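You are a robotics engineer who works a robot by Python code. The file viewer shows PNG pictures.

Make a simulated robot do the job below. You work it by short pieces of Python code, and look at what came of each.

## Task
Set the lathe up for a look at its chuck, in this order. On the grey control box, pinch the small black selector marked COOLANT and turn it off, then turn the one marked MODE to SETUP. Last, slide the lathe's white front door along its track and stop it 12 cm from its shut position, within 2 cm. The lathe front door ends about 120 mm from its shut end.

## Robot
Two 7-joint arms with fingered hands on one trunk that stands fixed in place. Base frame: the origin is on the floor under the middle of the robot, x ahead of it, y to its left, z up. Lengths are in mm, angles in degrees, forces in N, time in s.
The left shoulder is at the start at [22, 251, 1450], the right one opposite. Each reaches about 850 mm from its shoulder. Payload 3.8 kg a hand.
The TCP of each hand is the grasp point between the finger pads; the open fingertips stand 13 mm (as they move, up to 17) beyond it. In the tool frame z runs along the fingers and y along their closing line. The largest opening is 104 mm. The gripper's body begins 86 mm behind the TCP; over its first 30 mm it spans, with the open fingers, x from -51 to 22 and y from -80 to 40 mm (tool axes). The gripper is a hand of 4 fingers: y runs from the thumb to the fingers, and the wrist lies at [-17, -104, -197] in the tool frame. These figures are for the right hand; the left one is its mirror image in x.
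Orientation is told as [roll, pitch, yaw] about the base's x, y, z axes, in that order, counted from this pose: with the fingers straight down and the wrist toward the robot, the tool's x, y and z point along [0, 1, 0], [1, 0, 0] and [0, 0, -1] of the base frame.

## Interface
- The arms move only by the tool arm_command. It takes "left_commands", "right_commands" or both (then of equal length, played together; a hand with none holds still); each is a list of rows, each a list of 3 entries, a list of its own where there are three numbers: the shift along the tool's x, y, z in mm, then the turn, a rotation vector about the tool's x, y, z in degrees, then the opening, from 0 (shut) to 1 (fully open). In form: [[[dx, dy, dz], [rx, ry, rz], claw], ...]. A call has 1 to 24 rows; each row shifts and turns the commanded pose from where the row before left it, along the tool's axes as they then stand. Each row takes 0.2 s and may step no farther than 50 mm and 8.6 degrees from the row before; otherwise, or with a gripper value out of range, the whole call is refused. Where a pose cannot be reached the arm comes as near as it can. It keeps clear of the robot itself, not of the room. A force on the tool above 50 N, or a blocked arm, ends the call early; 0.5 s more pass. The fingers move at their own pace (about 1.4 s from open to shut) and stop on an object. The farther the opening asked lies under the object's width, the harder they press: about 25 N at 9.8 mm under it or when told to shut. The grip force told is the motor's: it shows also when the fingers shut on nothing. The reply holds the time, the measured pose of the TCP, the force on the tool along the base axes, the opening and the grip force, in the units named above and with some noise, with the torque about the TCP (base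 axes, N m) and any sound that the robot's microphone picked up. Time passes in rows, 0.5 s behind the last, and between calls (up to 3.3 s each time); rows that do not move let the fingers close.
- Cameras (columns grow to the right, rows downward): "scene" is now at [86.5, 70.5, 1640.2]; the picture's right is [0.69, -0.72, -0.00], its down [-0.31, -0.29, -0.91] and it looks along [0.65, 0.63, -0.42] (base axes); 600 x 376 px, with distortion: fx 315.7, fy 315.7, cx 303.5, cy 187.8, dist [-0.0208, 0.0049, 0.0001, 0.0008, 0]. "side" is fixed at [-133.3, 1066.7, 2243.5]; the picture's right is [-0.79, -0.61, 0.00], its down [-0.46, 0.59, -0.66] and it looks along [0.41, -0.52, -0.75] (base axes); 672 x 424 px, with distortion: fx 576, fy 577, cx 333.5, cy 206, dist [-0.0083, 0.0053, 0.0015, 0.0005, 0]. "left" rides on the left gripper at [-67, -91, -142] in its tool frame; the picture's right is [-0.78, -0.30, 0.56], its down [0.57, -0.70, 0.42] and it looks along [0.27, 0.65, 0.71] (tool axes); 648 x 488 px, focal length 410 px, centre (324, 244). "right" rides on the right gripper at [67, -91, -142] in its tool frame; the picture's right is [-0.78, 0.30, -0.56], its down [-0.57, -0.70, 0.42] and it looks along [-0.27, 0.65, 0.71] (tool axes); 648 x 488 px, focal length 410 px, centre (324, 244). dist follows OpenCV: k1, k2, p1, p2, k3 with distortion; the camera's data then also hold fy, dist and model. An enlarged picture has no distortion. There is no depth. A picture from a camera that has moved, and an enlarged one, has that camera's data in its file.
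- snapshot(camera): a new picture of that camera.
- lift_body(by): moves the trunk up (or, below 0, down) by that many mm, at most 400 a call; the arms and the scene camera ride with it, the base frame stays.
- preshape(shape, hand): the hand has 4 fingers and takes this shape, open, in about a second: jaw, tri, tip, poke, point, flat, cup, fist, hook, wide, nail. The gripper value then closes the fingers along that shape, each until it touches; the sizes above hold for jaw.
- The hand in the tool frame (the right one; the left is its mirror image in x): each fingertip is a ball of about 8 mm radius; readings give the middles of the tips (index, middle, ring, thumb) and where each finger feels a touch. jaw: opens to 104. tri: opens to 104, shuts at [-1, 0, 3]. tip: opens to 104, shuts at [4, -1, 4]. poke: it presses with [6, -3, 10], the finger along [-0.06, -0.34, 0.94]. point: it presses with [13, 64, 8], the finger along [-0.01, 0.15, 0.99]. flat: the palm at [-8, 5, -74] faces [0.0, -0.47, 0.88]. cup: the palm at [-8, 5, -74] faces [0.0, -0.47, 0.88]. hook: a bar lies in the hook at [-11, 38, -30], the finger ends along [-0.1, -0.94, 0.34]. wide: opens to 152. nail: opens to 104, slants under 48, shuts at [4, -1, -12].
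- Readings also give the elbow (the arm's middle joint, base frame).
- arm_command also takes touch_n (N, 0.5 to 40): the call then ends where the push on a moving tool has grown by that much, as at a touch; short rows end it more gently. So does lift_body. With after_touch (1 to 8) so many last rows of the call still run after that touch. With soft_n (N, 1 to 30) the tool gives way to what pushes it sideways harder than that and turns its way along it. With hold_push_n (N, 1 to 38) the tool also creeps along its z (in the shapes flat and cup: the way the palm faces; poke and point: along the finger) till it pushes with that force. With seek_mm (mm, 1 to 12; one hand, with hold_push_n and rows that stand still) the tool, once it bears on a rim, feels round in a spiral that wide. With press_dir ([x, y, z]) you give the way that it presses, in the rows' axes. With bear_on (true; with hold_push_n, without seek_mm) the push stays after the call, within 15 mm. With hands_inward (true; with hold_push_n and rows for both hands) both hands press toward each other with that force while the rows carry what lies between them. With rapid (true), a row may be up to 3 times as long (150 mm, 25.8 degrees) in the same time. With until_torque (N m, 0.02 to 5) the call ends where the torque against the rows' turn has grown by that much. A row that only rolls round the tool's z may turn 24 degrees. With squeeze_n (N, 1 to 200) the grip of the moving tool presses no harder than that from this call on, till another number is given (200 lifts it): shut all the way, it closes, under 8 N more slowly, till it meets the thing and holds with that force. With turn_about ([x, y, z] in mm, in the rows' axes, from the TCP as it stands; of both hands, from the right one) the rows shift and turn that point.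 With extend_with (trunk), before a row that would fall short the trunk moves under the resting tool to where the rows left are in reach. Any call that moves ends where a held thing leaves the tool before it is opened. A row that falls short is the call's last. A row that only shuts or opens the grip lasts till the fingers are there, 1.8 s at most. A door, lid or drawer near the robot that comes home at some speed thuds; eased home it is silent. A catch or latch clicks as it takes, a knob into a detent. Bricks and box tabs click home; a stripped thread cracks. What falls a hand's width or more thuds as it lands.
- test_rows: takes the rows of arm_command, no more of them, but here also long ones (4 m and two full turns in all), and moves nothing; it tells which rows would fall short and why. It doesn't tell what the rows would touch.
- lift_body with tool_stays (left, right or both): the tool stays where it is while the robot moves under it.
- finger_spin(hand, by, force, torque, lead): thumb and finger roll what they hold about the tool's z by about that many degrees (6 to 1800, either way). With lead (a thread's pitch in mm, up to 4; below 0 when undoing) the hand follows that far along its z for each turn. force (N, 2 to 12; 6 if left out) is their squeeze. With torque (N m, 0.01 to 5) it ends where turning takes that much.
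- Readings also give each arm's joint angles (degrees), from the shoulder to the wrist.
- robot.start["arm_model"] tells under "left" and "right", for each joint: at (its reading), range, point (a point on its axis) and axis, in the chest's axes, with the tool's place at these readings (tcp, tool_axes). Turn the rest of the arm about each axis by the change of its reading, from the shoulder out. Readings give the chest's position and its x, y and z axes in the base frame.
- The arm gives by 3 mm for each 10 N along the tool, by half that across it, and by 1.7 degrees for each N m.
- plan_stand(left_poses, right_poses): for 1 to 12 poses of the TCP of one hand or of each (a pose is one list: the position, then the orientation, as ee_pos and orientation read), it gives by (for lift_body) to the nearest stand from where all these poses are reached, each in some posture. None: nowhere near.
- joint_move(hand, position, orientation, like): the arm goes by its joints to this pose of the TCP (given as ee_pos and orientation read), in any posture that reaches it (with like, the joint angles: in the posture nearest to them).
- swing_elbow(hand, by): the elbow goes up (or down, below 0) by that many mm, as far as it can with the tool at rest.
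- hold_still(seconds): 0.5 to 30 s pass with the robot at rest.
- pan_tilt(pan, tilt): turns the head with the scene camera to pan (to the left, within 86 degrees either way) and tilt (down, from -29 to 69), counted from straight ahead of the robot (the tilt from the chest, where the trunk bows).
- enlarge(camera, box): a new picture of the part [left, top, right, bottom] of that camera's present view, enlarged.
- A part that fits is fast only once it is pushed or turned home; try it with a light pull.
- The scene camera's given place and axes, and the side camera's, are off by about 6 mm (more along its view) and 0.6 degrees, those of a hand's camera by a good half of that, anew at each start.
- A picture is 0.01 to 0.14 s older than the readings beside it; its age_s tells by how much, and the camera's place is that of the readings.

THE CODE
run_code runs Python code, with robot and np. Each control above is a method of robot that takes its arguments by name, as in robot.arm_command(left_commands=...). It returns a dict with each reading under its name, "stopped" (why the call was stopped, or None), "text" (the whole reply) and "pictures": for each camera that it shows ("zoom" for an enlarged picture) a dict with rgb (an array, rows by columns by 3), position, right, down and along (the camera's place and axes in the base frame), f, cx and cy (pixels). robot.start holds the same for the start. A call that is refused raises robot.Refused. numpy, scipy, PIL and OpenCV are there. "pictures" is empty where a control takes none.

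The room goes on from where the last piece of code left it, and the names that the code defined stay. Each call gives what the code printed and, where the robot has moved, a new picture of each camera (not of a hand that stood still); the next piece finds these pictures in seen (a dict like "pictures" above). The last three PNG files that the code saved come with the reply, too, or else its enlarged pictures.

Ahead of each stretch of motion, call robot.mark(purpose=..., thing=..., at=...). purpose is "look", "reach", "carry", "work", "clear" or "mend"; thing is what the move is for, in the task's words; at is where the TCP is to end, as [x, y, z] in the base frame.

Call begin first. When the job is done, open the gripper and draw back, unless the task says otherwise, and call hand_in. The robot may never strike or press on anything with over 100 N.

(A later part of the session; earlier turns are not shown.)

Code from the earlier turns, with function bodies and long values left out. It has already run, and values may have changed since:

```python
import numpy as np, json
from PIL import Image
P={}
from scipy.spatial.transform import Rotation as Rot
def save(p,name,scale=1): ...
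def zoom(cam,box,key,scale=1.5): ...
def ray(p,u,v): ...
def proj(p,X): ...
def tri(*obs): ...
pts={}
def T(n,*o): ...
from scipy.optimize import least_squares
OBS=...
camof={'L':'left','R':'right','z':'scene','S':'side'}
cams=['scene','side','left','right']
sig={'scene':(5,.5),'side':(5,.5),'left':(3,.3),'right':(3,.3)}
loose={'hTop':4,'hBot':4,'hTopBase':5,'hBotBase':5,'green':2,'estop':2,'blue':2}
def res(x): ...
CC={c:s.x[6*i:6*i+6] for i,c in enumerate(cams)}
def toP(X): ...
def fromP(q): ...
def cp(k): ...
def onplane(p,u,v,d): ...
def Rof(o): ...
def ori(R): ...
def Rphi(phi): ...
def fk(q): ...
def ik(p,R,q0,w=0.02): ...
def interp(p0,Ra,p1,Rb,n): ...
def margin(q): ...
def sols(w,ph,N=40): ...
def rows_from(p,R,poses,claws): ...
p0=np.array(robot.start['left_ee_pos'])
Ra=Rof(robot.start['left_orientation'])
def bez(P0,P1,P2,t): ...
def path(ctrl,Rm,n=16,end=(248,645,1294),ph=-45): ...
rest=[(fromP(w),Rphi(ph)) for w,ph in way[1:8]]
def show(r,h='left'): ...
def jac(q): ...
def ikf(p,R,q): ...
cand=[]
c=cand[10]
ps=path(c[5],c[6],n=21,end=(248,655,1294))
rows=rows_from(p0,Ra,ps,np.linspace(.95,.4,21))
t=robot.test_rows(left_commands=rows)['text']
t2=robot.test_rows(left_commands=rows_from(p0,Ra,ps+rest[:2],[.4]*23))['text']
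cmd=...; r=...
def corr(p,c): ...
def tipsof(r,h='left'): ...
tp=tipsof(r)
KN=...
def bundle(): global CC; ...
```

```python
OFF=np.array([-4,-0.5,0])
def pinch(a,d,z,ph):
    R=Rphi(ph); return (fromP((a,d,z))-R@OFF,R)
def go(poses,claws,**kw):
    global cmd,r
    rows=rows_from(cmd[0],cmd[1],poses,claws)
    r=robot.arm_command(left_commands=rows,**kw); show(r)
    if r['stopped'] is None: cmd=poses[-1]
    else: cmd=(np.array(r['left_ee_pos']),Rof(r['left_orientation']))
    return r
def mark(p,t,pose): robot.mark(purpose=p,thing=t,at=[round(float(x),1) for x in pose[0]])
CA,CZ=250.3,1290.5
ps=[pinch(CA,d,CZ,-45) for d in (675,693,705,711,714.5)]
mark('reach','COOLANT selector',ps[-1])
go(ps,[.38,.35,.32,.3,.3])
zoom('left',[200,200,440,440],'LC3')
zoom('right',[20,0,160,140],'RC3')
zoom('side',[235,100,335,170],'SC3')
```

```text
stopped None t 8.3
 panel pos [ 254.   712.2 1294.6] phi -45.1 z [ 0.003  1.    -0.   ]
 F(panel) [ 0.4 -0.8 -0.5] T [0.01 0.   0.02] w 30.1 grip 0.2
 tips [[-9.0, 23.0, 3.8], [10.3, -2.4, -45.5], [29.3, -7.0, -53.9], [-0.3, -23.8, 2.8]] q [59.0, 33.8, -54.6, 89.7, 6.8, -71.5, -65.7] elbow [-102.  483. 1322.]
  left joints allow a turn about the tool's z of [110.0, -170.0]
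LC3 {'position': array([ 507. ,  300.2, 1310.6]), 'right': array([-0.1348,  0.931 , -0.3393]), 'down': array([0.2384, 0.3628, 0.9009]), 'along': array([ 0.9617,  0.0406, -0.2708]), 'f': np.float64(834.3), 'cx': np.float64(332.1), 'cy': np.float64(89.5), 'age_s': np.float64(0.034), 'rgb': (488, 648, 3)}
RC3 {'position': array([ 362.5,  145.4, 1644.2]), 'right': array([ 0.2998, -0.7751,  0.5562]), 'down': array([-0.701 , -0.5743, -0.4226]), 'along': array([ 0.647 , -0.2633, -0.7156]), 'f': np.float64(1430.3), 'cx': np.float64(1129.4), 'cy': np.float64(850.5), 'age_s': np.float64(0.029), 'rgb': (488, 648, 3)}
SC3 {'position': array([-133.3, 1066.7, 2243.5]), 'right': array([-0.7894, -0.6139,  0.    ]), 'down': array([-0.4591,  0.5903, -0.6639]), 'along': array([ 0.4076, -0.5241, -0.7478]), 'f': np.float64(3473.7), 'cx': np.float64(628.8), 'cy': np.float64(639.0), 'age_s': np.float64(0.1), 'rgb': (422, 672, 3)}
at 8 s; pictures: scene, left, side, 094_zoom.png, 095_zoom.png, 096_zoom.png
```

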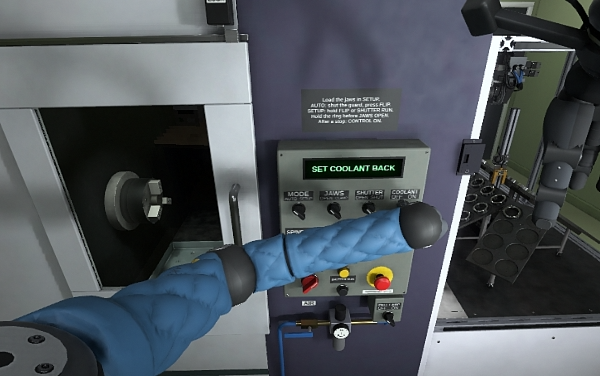

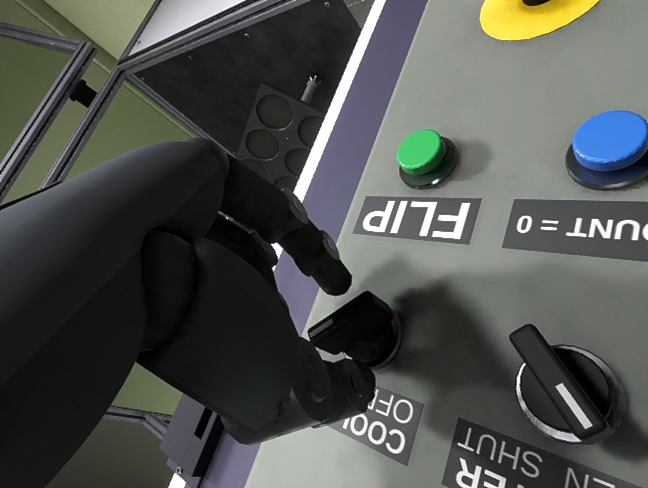

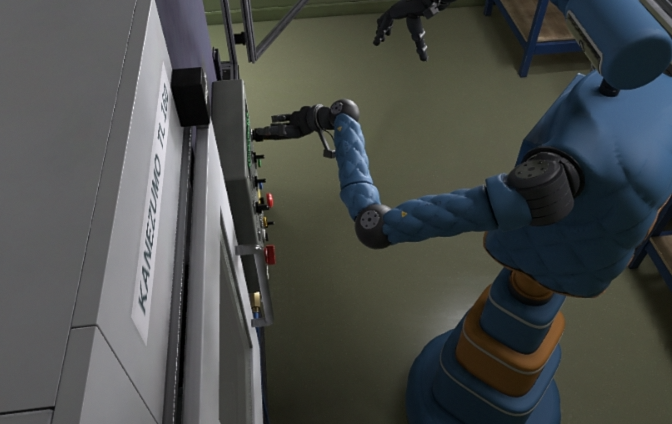

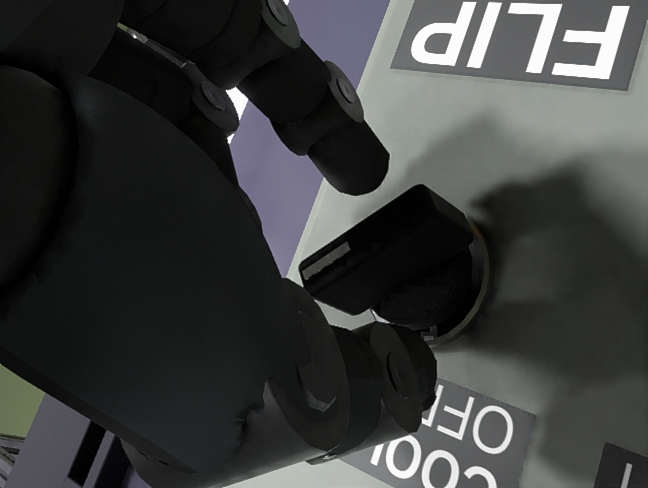

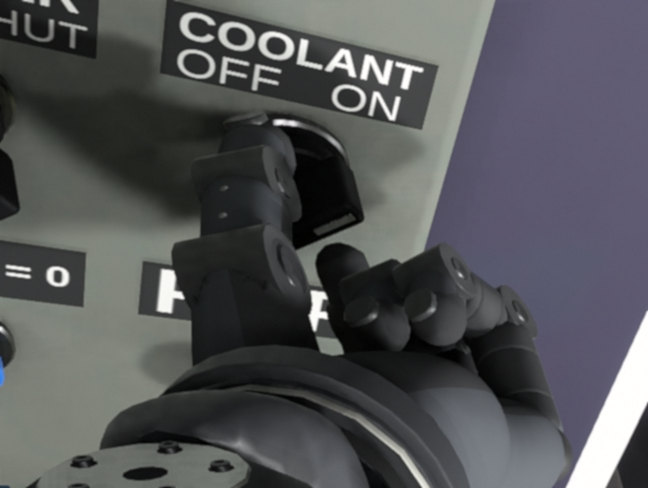

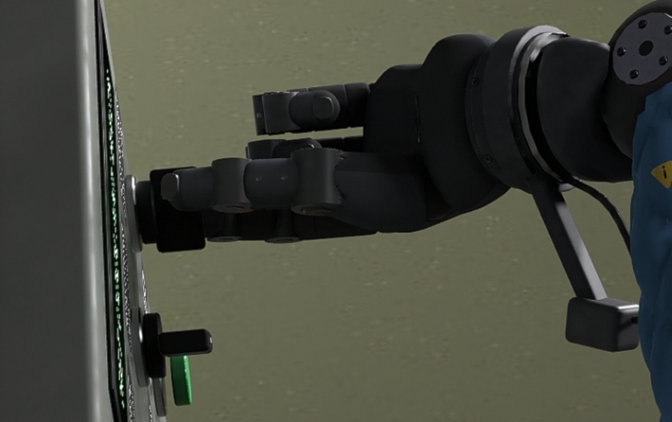

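```python
from PIL import ImageDraw
def overlay(k,a,z,ang,name,rr=None,dface=710.5,gain=2.0):
    p=cp(k);im=Image.fromarray(np.clip(255*(P[k]['rgb']/255.)**(1/gain),0,255).astype(np.uint8));dr=ImageDraw.Draw(im)
    u=np.array([np.cos(np.radians(ang)),0,np.sin(np.radians(ang))]);v=np.array([-u[2],0,u[0]])
    for d in (dface,dface+20):
        c=[tuple(proj(p,fromP(np.array([a,d,z])+s1*17*u+s2*4*v))) for s1,s2 in((1,1),(1,-1),(-1,-1),(-1,1),(1,1))]
        dr.line(c,fill=(255,0,0) if d==dface else (255,160,0))
    if rr is not None:
        for X in tipsof(rr)[[0,3]]:
            c=proj(p,X);rad=8*p['f']/((X-p['position'])@p['along'])
            dr.ellipse([c[0]-rad,c[1]-rad,c[0]+rad,c[1]+rad],outline=(0,255,255))
    im.save(name)
overlay('LC3',CA,CZ,45,'o1.png',r);overlay('RC3',CA,CZ,45,'o2.png',r);overlay('SC3',CA,CZ,45,'o3.png',r)
ps=[pinch(CA,714.5,CZ,ph) for ph in np.arange(-37.5,53,7.5)]
print(robot.test_rows(left_commands=rows_from(cmd[0],cmd[1],ps,[0]*len(ps)))['text'])
```

```text
every row is in reach
left fingertips at the last pose, as now bent (base frame): [[700.0, 313.0, 1308.0], [642.0, 300.0, 1299.0], [624.0, 307.0, 1308.0], [674.0, 337.0, 1276.0]]
at 8 s; pictures: scene, side, o1.png, o2.png, o3.png
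```

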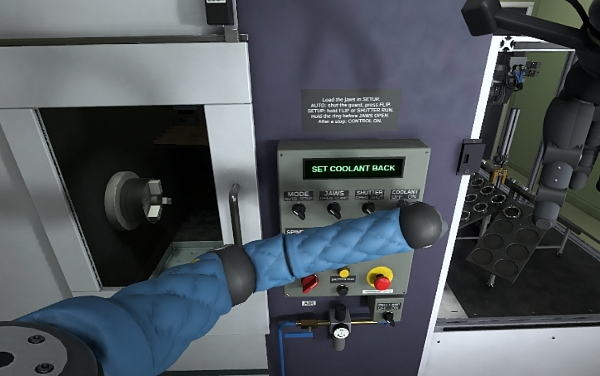

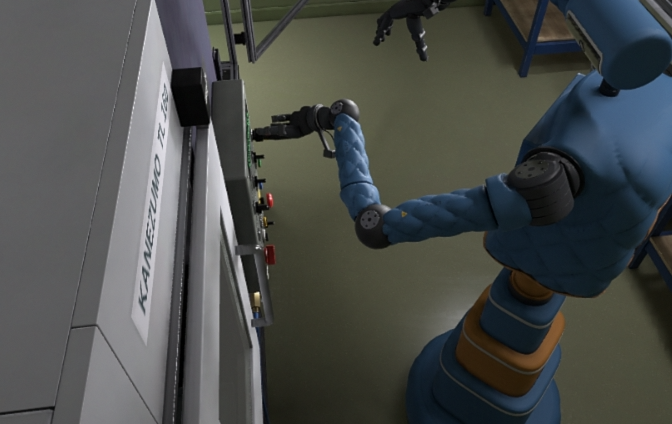

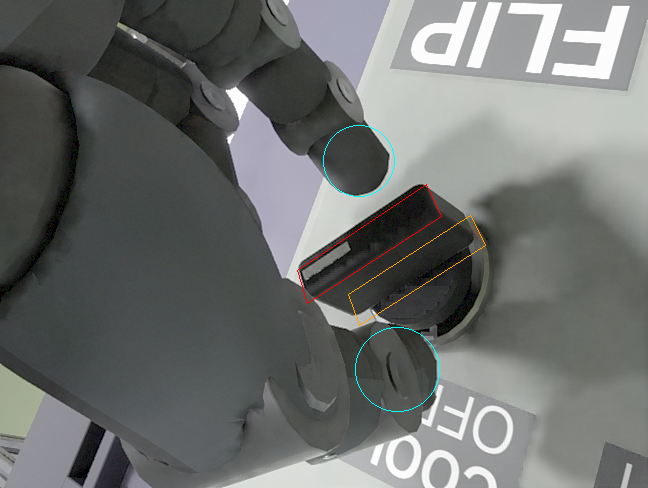

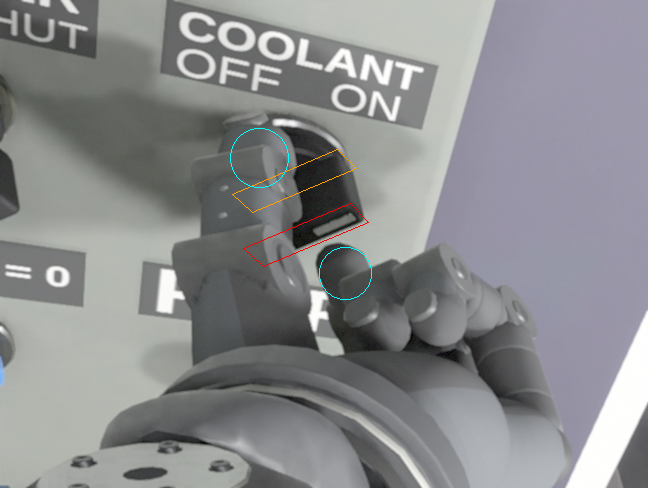

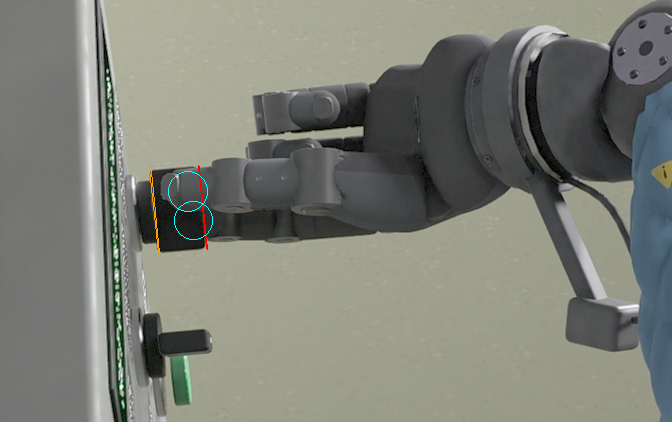

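```python
CZ=1289.8
ps=[pinch(CA,716,CZ,-45)]*2
mark('reach','COOLANT selector',ps[-1])
go(ps,[.25,0],squeeze_n=20)
print(r['text'][:700])
zoom('left',[200,200,440,440],'LC4')
```

```text
stopped None t 10.4
 panel pos [ 253.4  715.5 1293.8] phi -44.7 z [ 0.002  1.    -0.002]
 F(panel) [-0.2  0.5  0. ] T [-0.06 -0.16 -0.05] w 4.7 grip 20.4
 tips [[-7.8, 9.4, 3.6], [11.2, -3.3, -51.9], [29.9, -7.6, -59.0], [-0.2, -9.9, 2.2]] q [58.9, 33.8, -54.5, 89.4, 6.9, -70.9, -65.6] elbow [-102.  478. 1316.]
  left_touch [[-7.0, 3.6, 3.2], None, None, [-0.5, -5.3, 1.5]]
  left joints allow a turn about the tool's z of [100.0, -170.0]
time: 10.4
left_ee_pos: [687.1, 322.5, 1293.8]
left_orientation: [89.8, 44.7, -45.6]
left_ft_force: [0.2, 0.5, 0.0]
left_wrist_torque: [-0.15, -0.07, -0.05]
left_width: 4.7
left_gripper_force: 20.4
left_shape: tip
left_fingertips: [[-7.8, 9.4, 3.6], [11.2, -3.3, -51.9], [29.9, -7.6, -59.0], [-0.2, -9.9, 2.2]]
left_touch: [[-7.0, 3.6, 3.2], -, -, [-0.5, -5.3, 1.5]]
left_joint angles: [58.9, 33.8, -54.5, 89.4, 6.9, -70.9, -65.6]
left_elbow: [268.7, 408.3, 1316.5]
right_ee_pos: [454.8, 76.8, 1499.9]
right_orientation: [-0.2, 0.1, 0.2]
right_ft_force: [0.0, -0.3, -0.2]
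right_wrist_torque: [-0.02, 0.01, -0.01]
right_width: 103.6
right_gripper_force: 0.1
right_shape: jaw
right_fingertips: [[12.0, 
LC4 {'position': array([ 509. ,  302.4, 1309.3]), 'right': array([-0.1335,  0.9292, -0.3447]), 'down': array([0.239 , 0.3677, 0.8988]), 'along': array([ 0.9618,  0.0377, -0.2711]), 'f': np.float64(834.3), 'cx': np.float64(332.1), 'cy': np.float64(89.5), 'age_s': np.float64(0.02), 'rgb': (488, 648, 3)}
at 10 s; pictures: scene, left, side, 101_zoom.png
```

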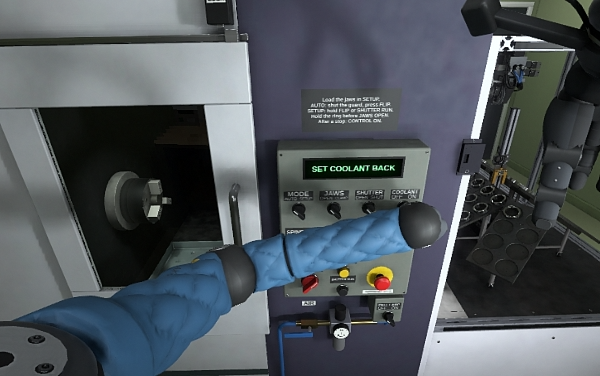

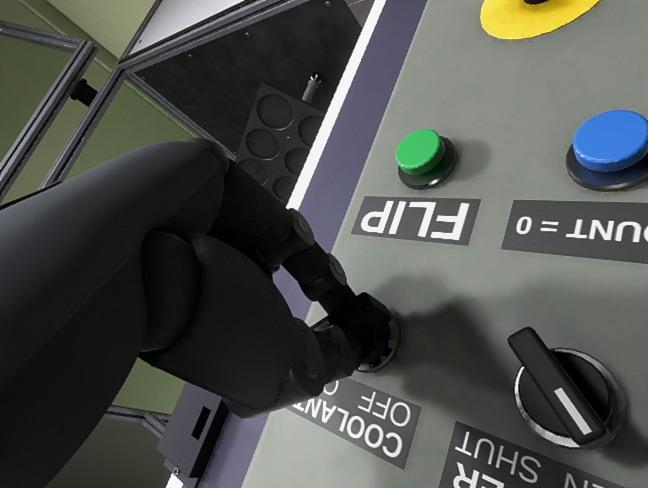

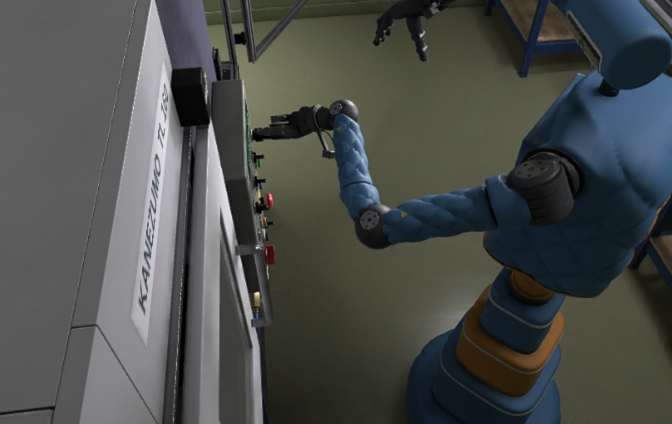

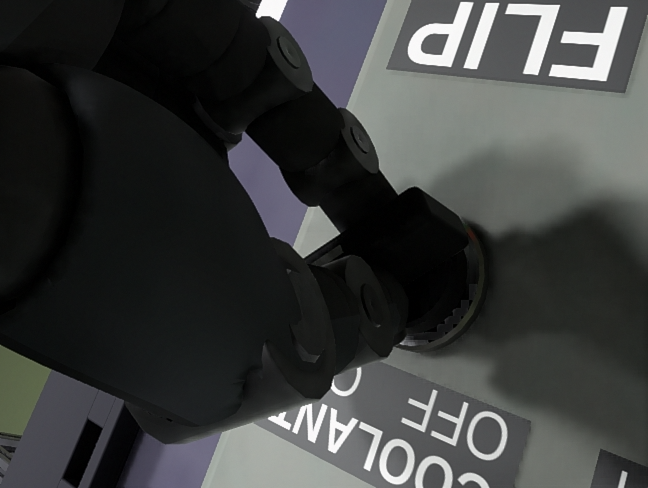

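```python
ps=[pinch(CA,716,CZ,ph) for ph in np.arange(-37.5,45.1,7.5)]
mark('work','COOLANT selector',ps[-1])
go(ps,[0]*len(ps),until_torque=0.9)
print(r['text'][:400])
zoom('left',[200,200,440,440],'LC5')
zoom('right',[20,0,160,140],'RC5')
zoom('scene',[290,145,430,235],'zC5')
```

```text
stopped None t 13.3
 panel pos [ 248.3  716.2 1293.3] phi 44.9 z [0.    1.    0.002]
 F(panel) [ 1.4 -0.3 -0.3] T [-0.01  0.01 -0.01] w 3.8 grip 20.3
 tips [[-6.2, 8.0, 3.2], [11.5, -2.4, -57.6], [29.8, -3.7, -63.2], [4.0, -8.2, 2.0]] q [28.6, 15.2, -20.0, 82.1, -91.9, -33.8, 51.4] elbow [ -98.  366. 1186.]
  left_touch [[-5.3, 2.9, 3.5], None, None, [0.1, -3.8, 1.4]]
  left joints allow a turn about the tool's z of [10.0, -90.0]
time: 13.3
left_ee_pos: [684.0, 326.7, 1293.3]
left_orientation: [90.2, -44.9, -45.5]
left_ft_force: [0.8, -1.2, -0.3]
left_wrist_torque: [0.0, 0.02, -0.01]
left_width: 3.8
left_gripper_force: 20.3
left_shape: tip
left_fingertips: [[-6.2, 8.0, 3.2], [11.5, -2.4, -57.6], [29.8, -3.7, -63.2], [4.0, -8.2, 2.0]]
left_touch: [[-5.3, 2.9, 3.5], -, -, [0.1, -3.8, 1.4]]
left_joint angles: [28.6, 15.2, -20
LC5 {'position': array([ 572.5,  238.2, 1182.3]), 'right': array([ 0.6351,  0.1544, -0.7568]), 'down': array([-0.3322,  0.9392, -0.087 ]), 'along': array([0.6975, 0.3066, 0.6478]), 'f': np.float64(834.3), 'cx': np.float64(332.1), 'cy': np.float64(89.5), 'age_s': np.float64(0.024), 'rgb': (488, 648, 3)}
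RC5 {'position': array([ 362.7,  145.2, 1644.1]), 'right': array([ 0.3   , -0.775 ,  0.5562]), 'down': array([-0.7009, -0.5745, -0.4226]), 'along': array([ 0.6471, -0.2631, -0.7156]), 'f': np.float64(1430.3), 'cx': np.float64(1129.4), 'cy': np.float64(850.5), 'age_s': np.float64(0.052), 'rgb': (488, 648, 3)}
zC5 {'position': array([  88.8,   68.9, 1640.6]), 'right': array([ 0.692 , -0.7219, -0.0018]), 'down': array([-0.3072, -0.2923, -0.9056]), 'along': array([ 0.6533,  0.6273, -0.424 ]), 'f': np.float64(1317.8), 'cx': np.float64(63.5), 'cy': np.float64(179.0), 'age_s': np.float64(0.035), 'rgb': (377, 600, 3)}
at 13 s; pictures: scene, left, side, 104_zoom.png, 105_zoom.png, 106_zoom.png
```

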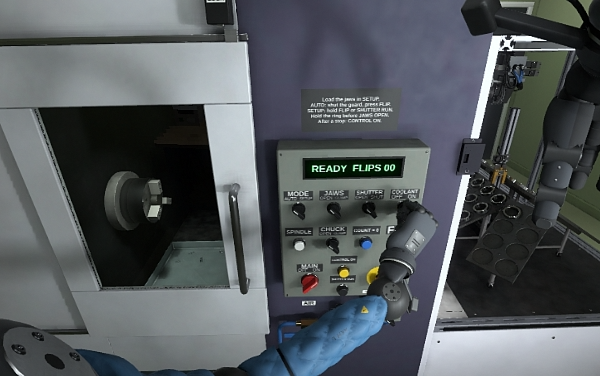

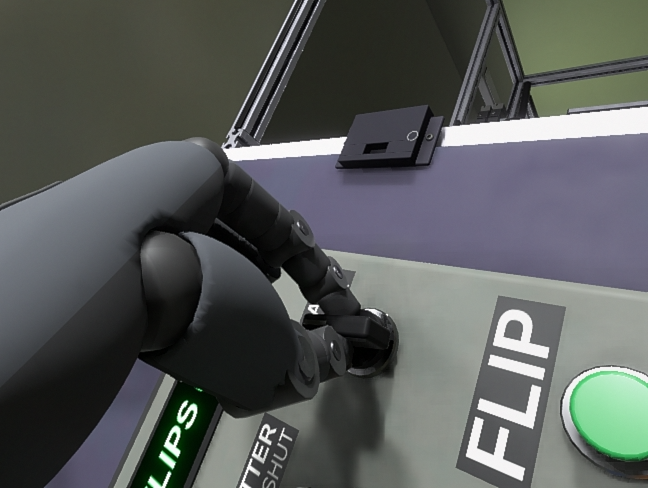

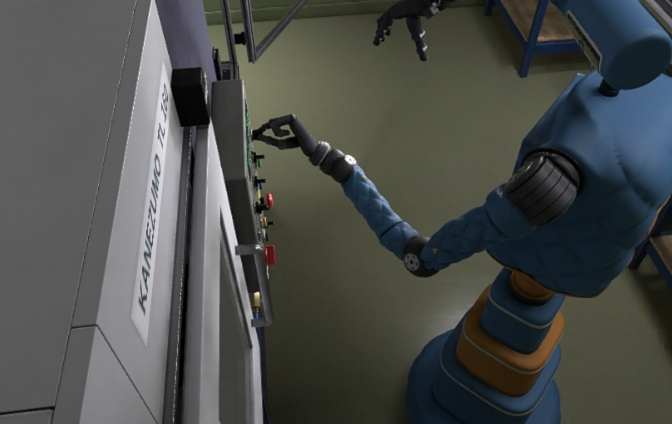

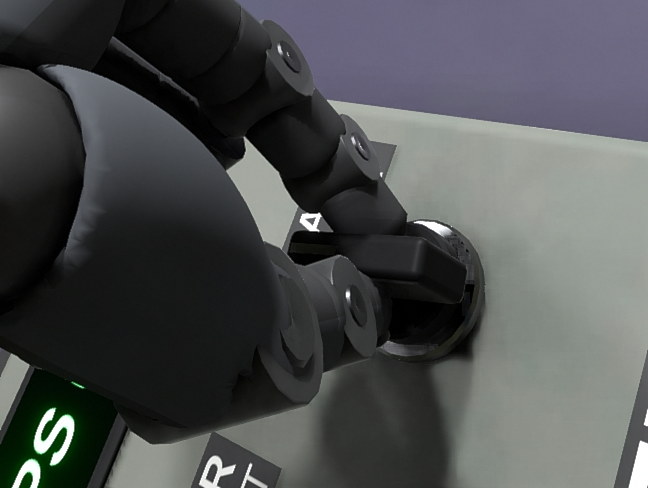

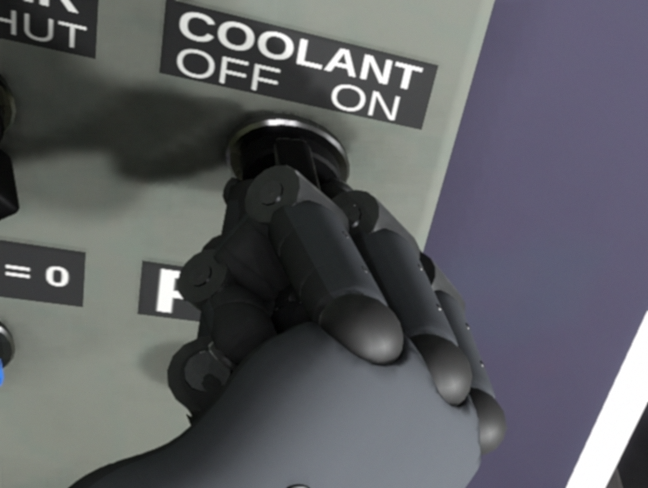

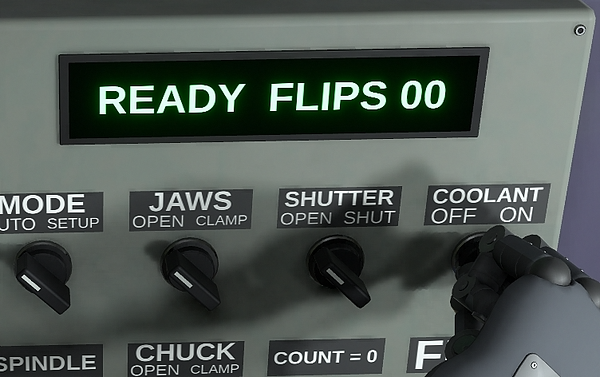

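```python
overlay('LC5',CA,CZ+.7,103,'o1.png',r)
a=onplane(cp('LC5'),292,243,710.5);b=onplane(cp('LC5'),420,260,710.5);print(a,b,np.degrees(np.arctan2(a[2]-b[2],a[0]-b[0])))
ps=[pinch(CA,716,CZ,ph) for ph in np.arange(52.5,83,7.5)]
print(robot.test_rows(left_commands=rows_from(cmd[0],cmd[1],ps,[0]*len(ps)))['text'])
```

```text
[ 249.01197935  710.5        1306.67263618] [ 252.57673773  710.5        1274.85370936] 96.39234228245687
every row is in reach
left fingertips at the last pose, as now bent (base frame): [[690.0, 323.0, 1299.0], [634.0, 294.0, 1292.0], [616.0, 303.0, 1292.0], [680.0, 332.0, 1284.0]]
at 13 s; pictures: scene, side, o1.png
```

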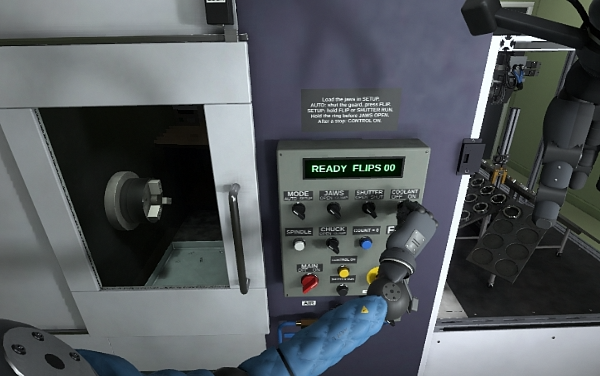

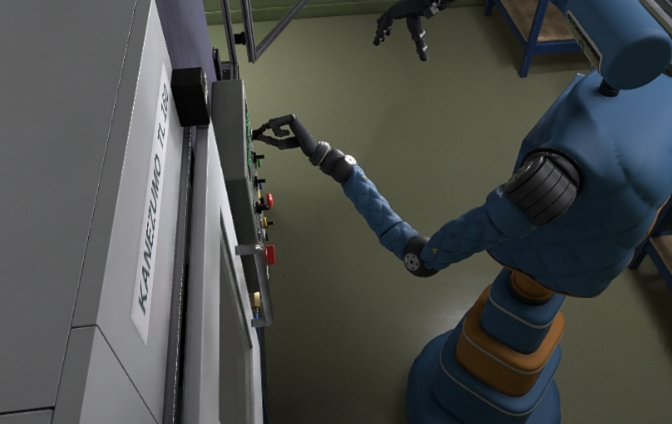

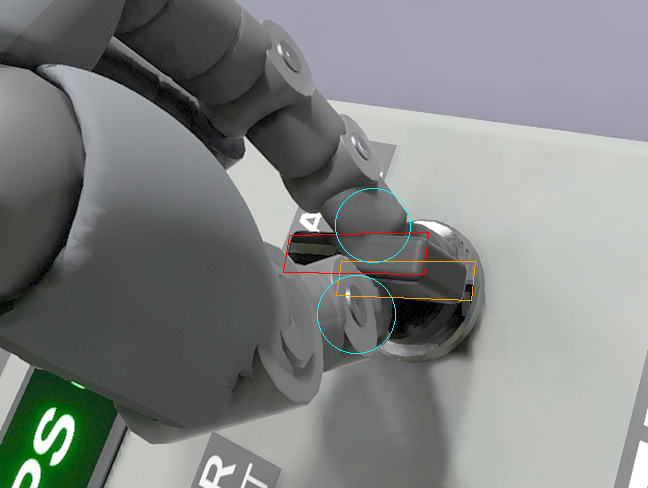

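```python
ps=[pinch(CA,716,CZ,ph) for ph in (52,59,66,73,80)]
mark('work','COOLANT selector',ps[-1])
go(ps,[0]*len(ps),until_torque=0.35)
zoom('left',[200,200,440,440],'LC6')
overlay('LC6',CA,CZ+.7,135,'o1.png',r)
```

```text
stopped None t 14.7
 panel pos [ 246.4  717.  1292.6] phi 80.0 z [0.001 1.    0.005]
 F(panel) [-0.4  3.3  0.5] T [ 0.02  0.09 -0.02] w 4.2 grip 19.7
 tips [[-7.4, 5.4, 3.1], [11.5, -2.4, -57.6], [29.8, -3.7, -63.2], [3.1, -11.2, 2.5]] q [35.5, 10.6, -26.5, 64.5, -107.8, -60.9, 97.1] elbow [ -52.  371. 1203.]
  left_touch [[-5.5, 2.9, 2.7], None, None, [-0.3, -4.4, 1.7]]
  left joints allow a turn about the tool's z of [40.0, -50.0]
  heard click
LC6 {'position': array([ 617.4,  191.6, 1190.3]), 'right': array([ 0.8981, -0.1161, -0.4241]), 'down': array([-0.176 ,  0.7889, -0.5887]), 'along': array([0.4031, 0.6034, 0.6881]), 'f': np.float64(834.3), 'cx': np.float64(332.1), 'cy': np.float64(89.5), 'age_s': np.float64(0.043), 'rgb': (488, 648, 3)}
at 15 s; pictures: scene, left, side, o1.png
```

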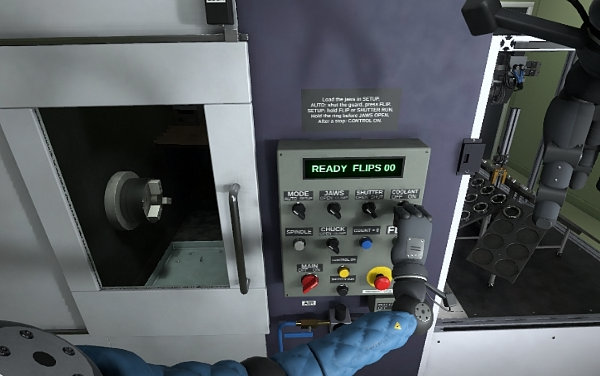

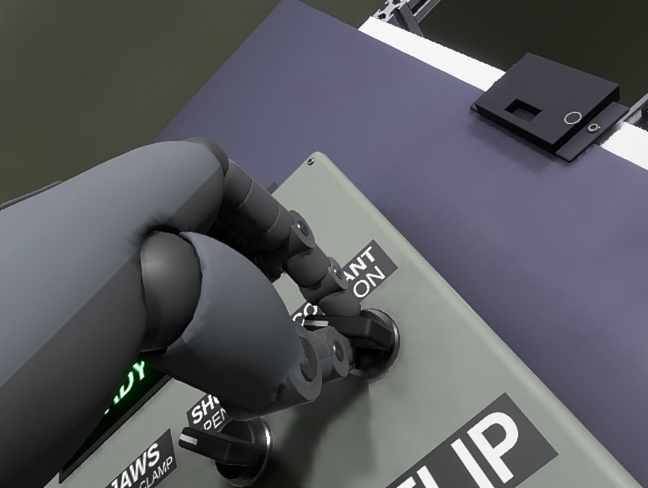

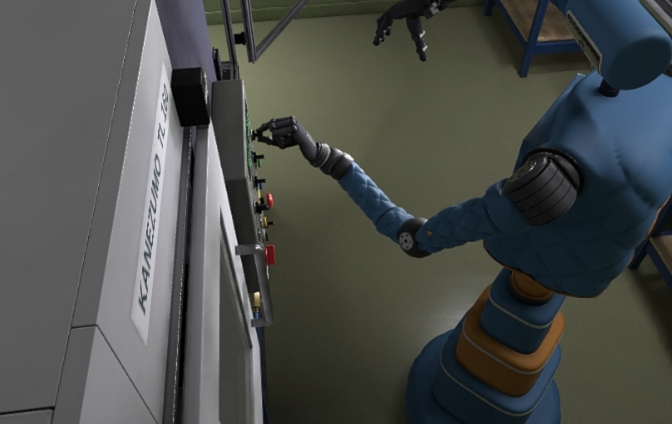

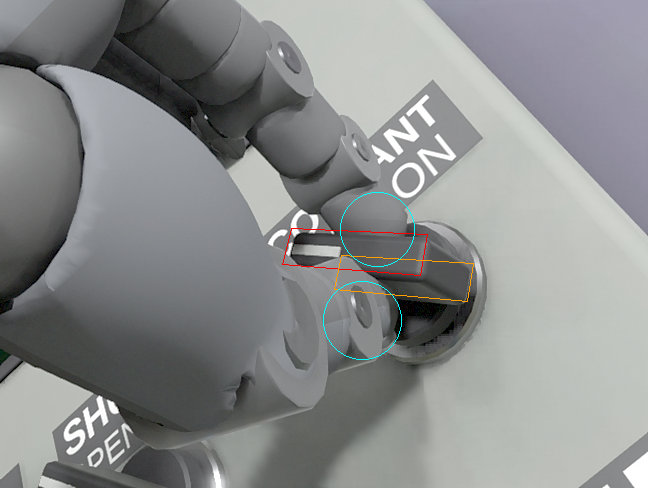

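```python
MA,MZ=10.0,1290.0
rel=[pinch(CA,716,CZ,80)]
back=[pinch(CA,703,CZ,80),pinch(CA-3,686,CZ,80)]
trav=[pinch(a,d,MZ,ph) for a,d,ph in [(228,673,79),(192,668,77),(148,666,75),(104,666,73),(62,668,71),(28,674,70),(12,682,70),(MA,688,70)]]
fut=[pinch(MA,716,MZ,70),pinch(MA,716,MZ,30),pinch(MA,716,MZ,-15),pinch(MA,670,MZ,-15),(fromP((-137,680,1260)),Rphi(0)),(fromP((-137,735,1260)),Rphi(0)),(fromP((-257,735,1260)),Rphi(0))]
t=robot.test_rows(left_commands=rows_from(cmd[0],cmd[1],rel+back+trav+fut,[.3]*18))['text'];print(t)
t1=robot.test_rows(left_commands=rows_from(cmd[0],cmd[1],rel+back+trav,[.3]*11))['text'];print(t1)
if 'every row' in t and 'every row' in t1:
    mark('clear','COOLANT selector',back[-1])
    go(rel+back,[.3]*3)
    mark('reach','MODE selector',trav[-1])
    go(trav,[.3]*8)
    zoom('left',[240,220,480,460],'LM7')
    zoom('scene',[385,185,430,225],'zC7')
    zoom('side',[235,140,335,210],'SM7')
    overlay('LM7',MA,MZ+.7,135,'o1.png',r);overlay('SM7',MA,MZ+.7,135,'o2.png',r);save(P['zC7'],'o3.png')
```

```text
every row is in reach
left fingertips at the last pose, as now bent (base frame): [[348.0, 696.0, 1255.0], [300.0, 659.0, 1273.0], [294.0, 655.0, 1292.0], [336.0, 706.0, 1265.0]]
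every row is in reach
left fingertips at the last pose, as now bent (base frame): [[502.0, 473.0, 1297.0], [445.0, 445.0, 1295.0], [427.0, 453.0, 1300.0], [491.0, 483.0, 1285.0]]
stopped None t 16.8
 panel pos [ 243.8  683.8 1292.7] phi 80.0 z [0.003 1.    0.002]
 F(panel) [ 0.1  0.  -0.4] T [ 0.   -0.03  0.  ] w 31.0 grip 0.0
 tips [[-9.2, 22.3, 4.1], [10.9, -4.2, -46.4], [30.4, -6.8, -53.6], [0.0, -24.1, 3.2]] q [31.1, 10.0, -26.6, 71.9, -107.2, -61.4, 92.2] elbow [ -62.  353. 1188.]
  left joints allow a turn about the tool's z of [40.0, -80.0]
stopped None t 18.8
 panel pos [   6.   686.9 1291.4] phi 70.1 z [0.001 1.    0.001]
 F(panel) [-0.9 -0.2  0.2] T [-0.01 -0.01 -0.02] w 31.0 grip 0.1
 tips [[-9.2, 22.3, 4.1], [10.9, -4.2, -46.4], [30.4, -6.8, -53.6], [0.0, -24.1, 3.2]] q [-5.5, 39.8, -7.7, 110.3, -91.6, -53.7, 87.3] elbow [-303.  339. 1198.]
  left joints allow a turn about the tool's z of [190.0, -180.0]
LM7 {'position': array([ 414.9,  356. , 1183. ]), 'right': array([ 0.8388, -0.0564, -0.5415]), 'down': array([-0.2421,  0.8522, -0.4638]), 'along': array([0.4876, 0.5202, 0.7012]), 'f': np.float64(834.3), 'cx': np.float64(250.8), 'cy': np.float64(48.8), 'age_s': np.float64(0.049), 'rgb': (488, 648, 3)}
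zC7 {'position': array([  86.9,   69.8, 1639.7]), 'right': array([ 6.920e-01, -7.219e-01, -6.000e-04]), 'down': array([-0.3062, -0.2928, -0.9058]), 'along': array([ 0.6538,  0.627 , -0.4236]), 'f': np.float64(2960.3), 'cx': np.float64(-677.1), 'cy': np.float64(26.4), 'age_s': np.float64(0.027), 'rgb': (377, 600, 3)}
SM7 {'position': array([-133.3, 1066.7, 2243.5]), 'right': array([-0.7894, -0.6139,  0.    ]), 'down': array([-0.4591,  0.5903, -0.6639]), 'along': array([ 0.4076, -0.5241, -0.7478]), 'f': np.float64(3477.8), 'cx': np.float64(628.9), 'cy': np.float64(398.1), 'age_s': np.float64(0.082), 'rgb': (422, 672, 3)}
at 19 s; pictures: scene, left, side, o1.png, o2.png, o3.png
```

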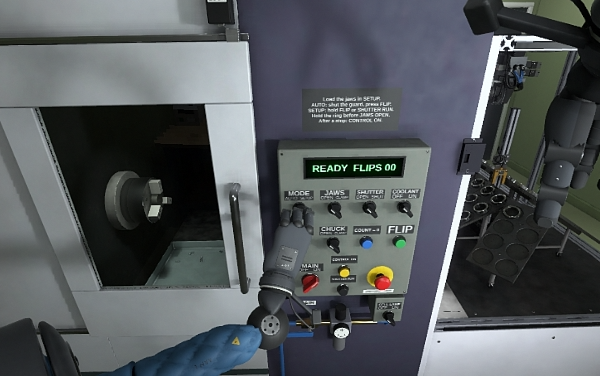

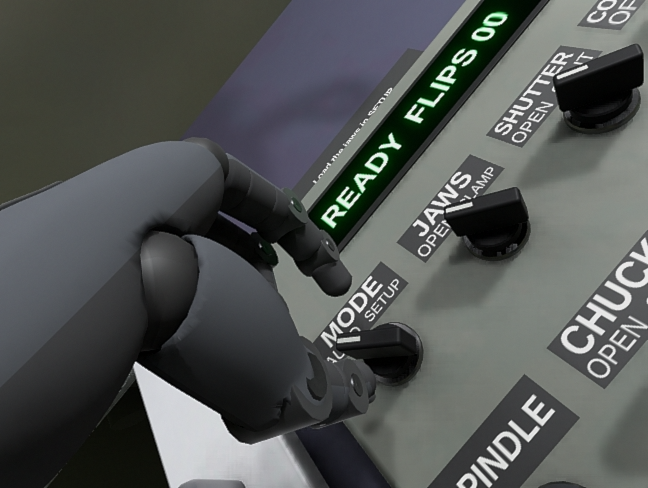

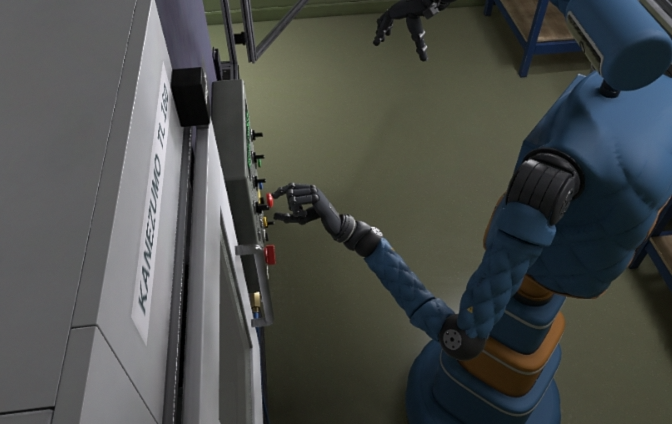

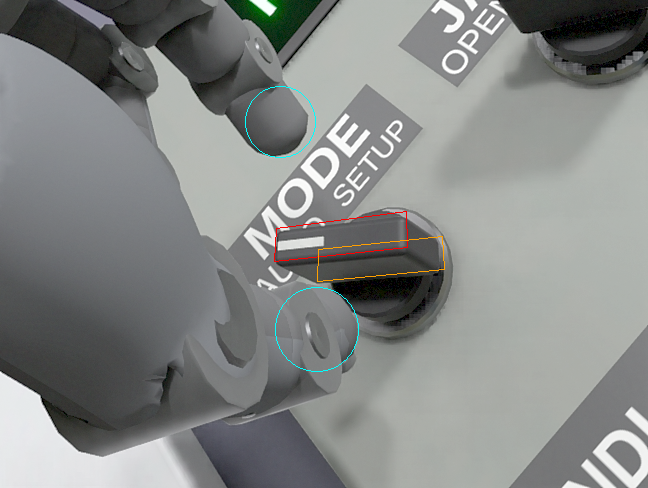

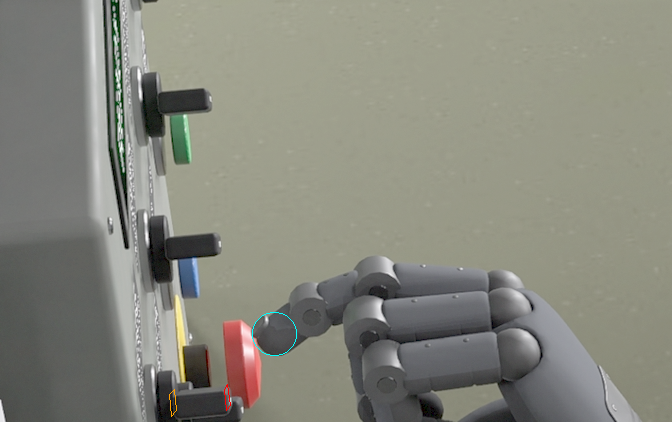

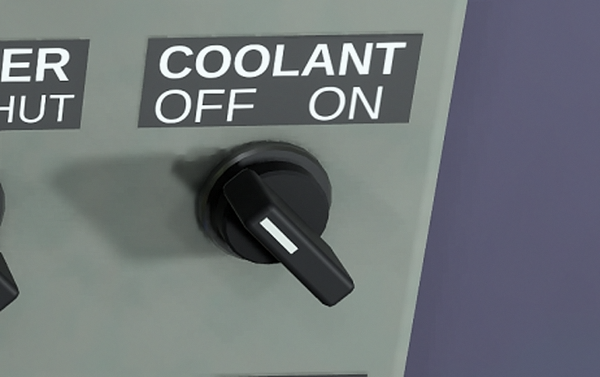

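```python
MZ=1289.7
ps=[pinch(MA,d,MZ,70) for d in (701,711,716,716,716)]
mark('reach','MODE selector',ps[-1])
go(ps,[.3,.3,.3,.25,0],squeeze_n=20)
zoom('left',[200,200,440,440],'LM8')
overlay('LM8',MA,MZ+.7,135,'o1.png',r)
ps=[pinch(MA,716,MZ,ph) for ph in np.linspace(70,-10,12)[1:]]
print(robot.test_rows(left_commands=rows_from(cmd[0],cmd[1],ps,[0]*len(ps)))['text'])
```

```text
stopped None t 22.5
 panel pos [   7.4  714.4 1291.7] phi 70.1 z [ 0.001  1.    -0.001]
 F(panel) [-0.1 -0.4  0.2] T [-0.02  0.02 -0.03] w 4.5 grip 8.4
 tips [[-6.6, 8.1, 4.3], [11.0, -2.7, -54.9], [29.2, -6.4, -63.2], [1.1, -9.7, 3.1]] q [-1.8, 40.6, -7.8, 105.3, -91.5, -52.1, 90.3] elbow [-296.  347. 1202.]
  left_mean force [-0.11, -0.11, -0.07]
  left_touch [[-4.4, 3.3, 3.5], None, None, [-1.7, -4.3, 2.8]]
  right_mean force [-0.08, 0.04, 0.0]
  left joints allow a turn about the tool's z of [200.0, -190.0]
LM8 {'position': array([ 435.2,  374.8, 1183.8]), 'right': array([ 0.8388, -0.0551, -0.5416]), 'down': array([-0.2448,  0.8503, -0.4658]), 'along': array([0.4862, 0.5233, 0.6998]), 'f': np.float64(834.3), 'cx': np.float64(332.1), 'cy': np.float64(89.5), 'age_s': np.float64(0.021), 'rgb': (488, 648, 3)}
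every row is in reach
left fingertips at the last pose, as now bent (base frame): [[524.0, 492.0, 1287.0], [477.0, 456.0, 1306.0], [472.0, 450.0, 1326.0], [512.0, 503.0, 1298.0]]
at 23 s; pictures: scene, left, side, o1.png
```

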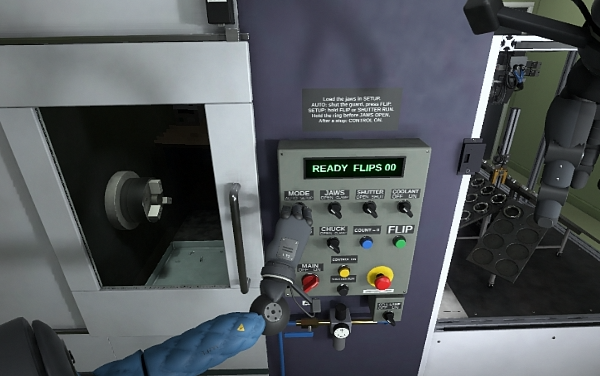

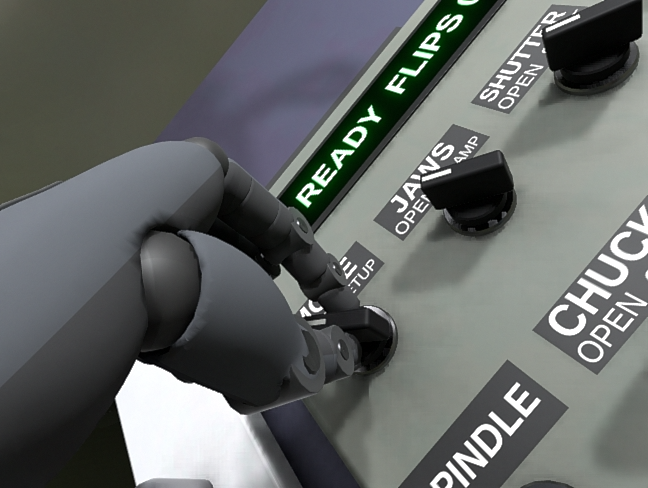

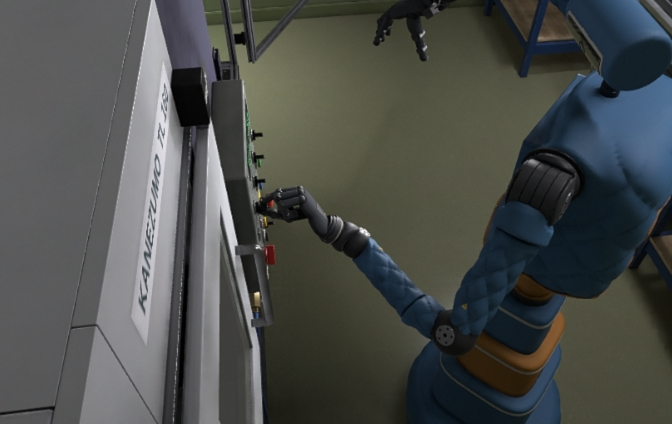

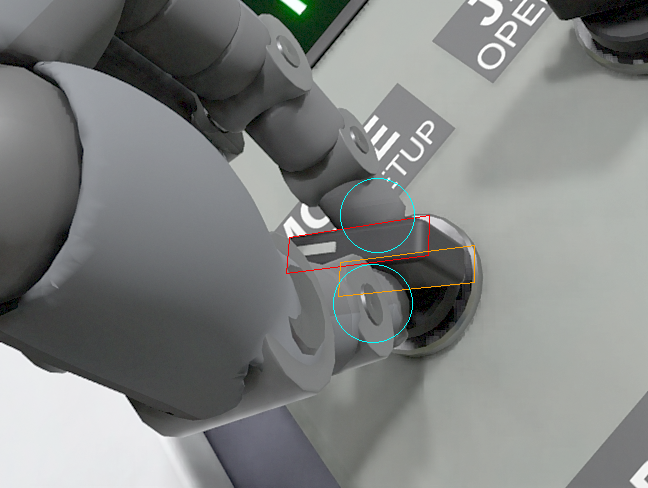

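```python
ps=[pinch(MA,717,MZ,ph) for ph in np.linspace(70,-15,12)[1:]]
mark('work','MODE selector',ps[-1])
go(ps,[0]*len(ps),until_torque=0.45)
zoom('left',[200,200,440,440],'LM9')
overlay('LM9',MA,MZ+.7,45,'o1.png',r)
zoom('scene',[270,145,430,235],'zM9');save(P['zM9'],'o2.png')
```

```text
stopped None t 25.2
 panel pos [  11.8  715.7 1293.8] phi -15.2 z [0.002 1.    0.003]
 F(panel) [-2.3 -1.1 -6.2] T [-0.04 -0.    0.01] w 4.3 grip 19.9
 tips [[-7.3, 7.5, 2.7], [10.8, -2.2, -57.0], [30.2, -4.4, -63.6], [2.1, -9.3, 2.3]] q [4.9, 82.7, -21.9, 122.7, -13.5, -43.9, -6.7] elbow [-369.  439. 1402.]
  left_touch [[-4.8, 4.0, 2.7], None, None, [-1.2, -4.1, 2.0]]
  left joints allow a turn about the tool's z of [110.0, -270.0]
  heard click
LM9 {'position': array([ 342.7,  469. , 1252.3]), 'right': array([ 0.0523,  0.7401, -0.6704]), 'down': array([-0.0686,  0.6725,  0.7369]), 'along': array([0.9962, 0.0075, 0.0859]), 'f': np.float64(834.3), 'cx': np.float64(332.1), 'cy': np.float64(89.5), 'age_s': np.float64(0.042), 'rgb': (488, 648, 3)}
zM9 {'position': array([  87. ,   71.5, 1640.2]), 'right': array([ 6.920e-01, -7.219e-01,  1.000e-04]), 'down': array([-0.3062, -0.2937, -0.9055]), 'along': array([ 0.6537,  0.6266, -0.4243]), 'f': np.float64(1181.6), 'cx': np.float64(125.3), 'cy': np.float64(180.0), 'age_s': np.float64(0.019), 'rgb': (377, 600, 3)}
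at 25 s; pictures: scene, left, side, o1.png, o2.png
```

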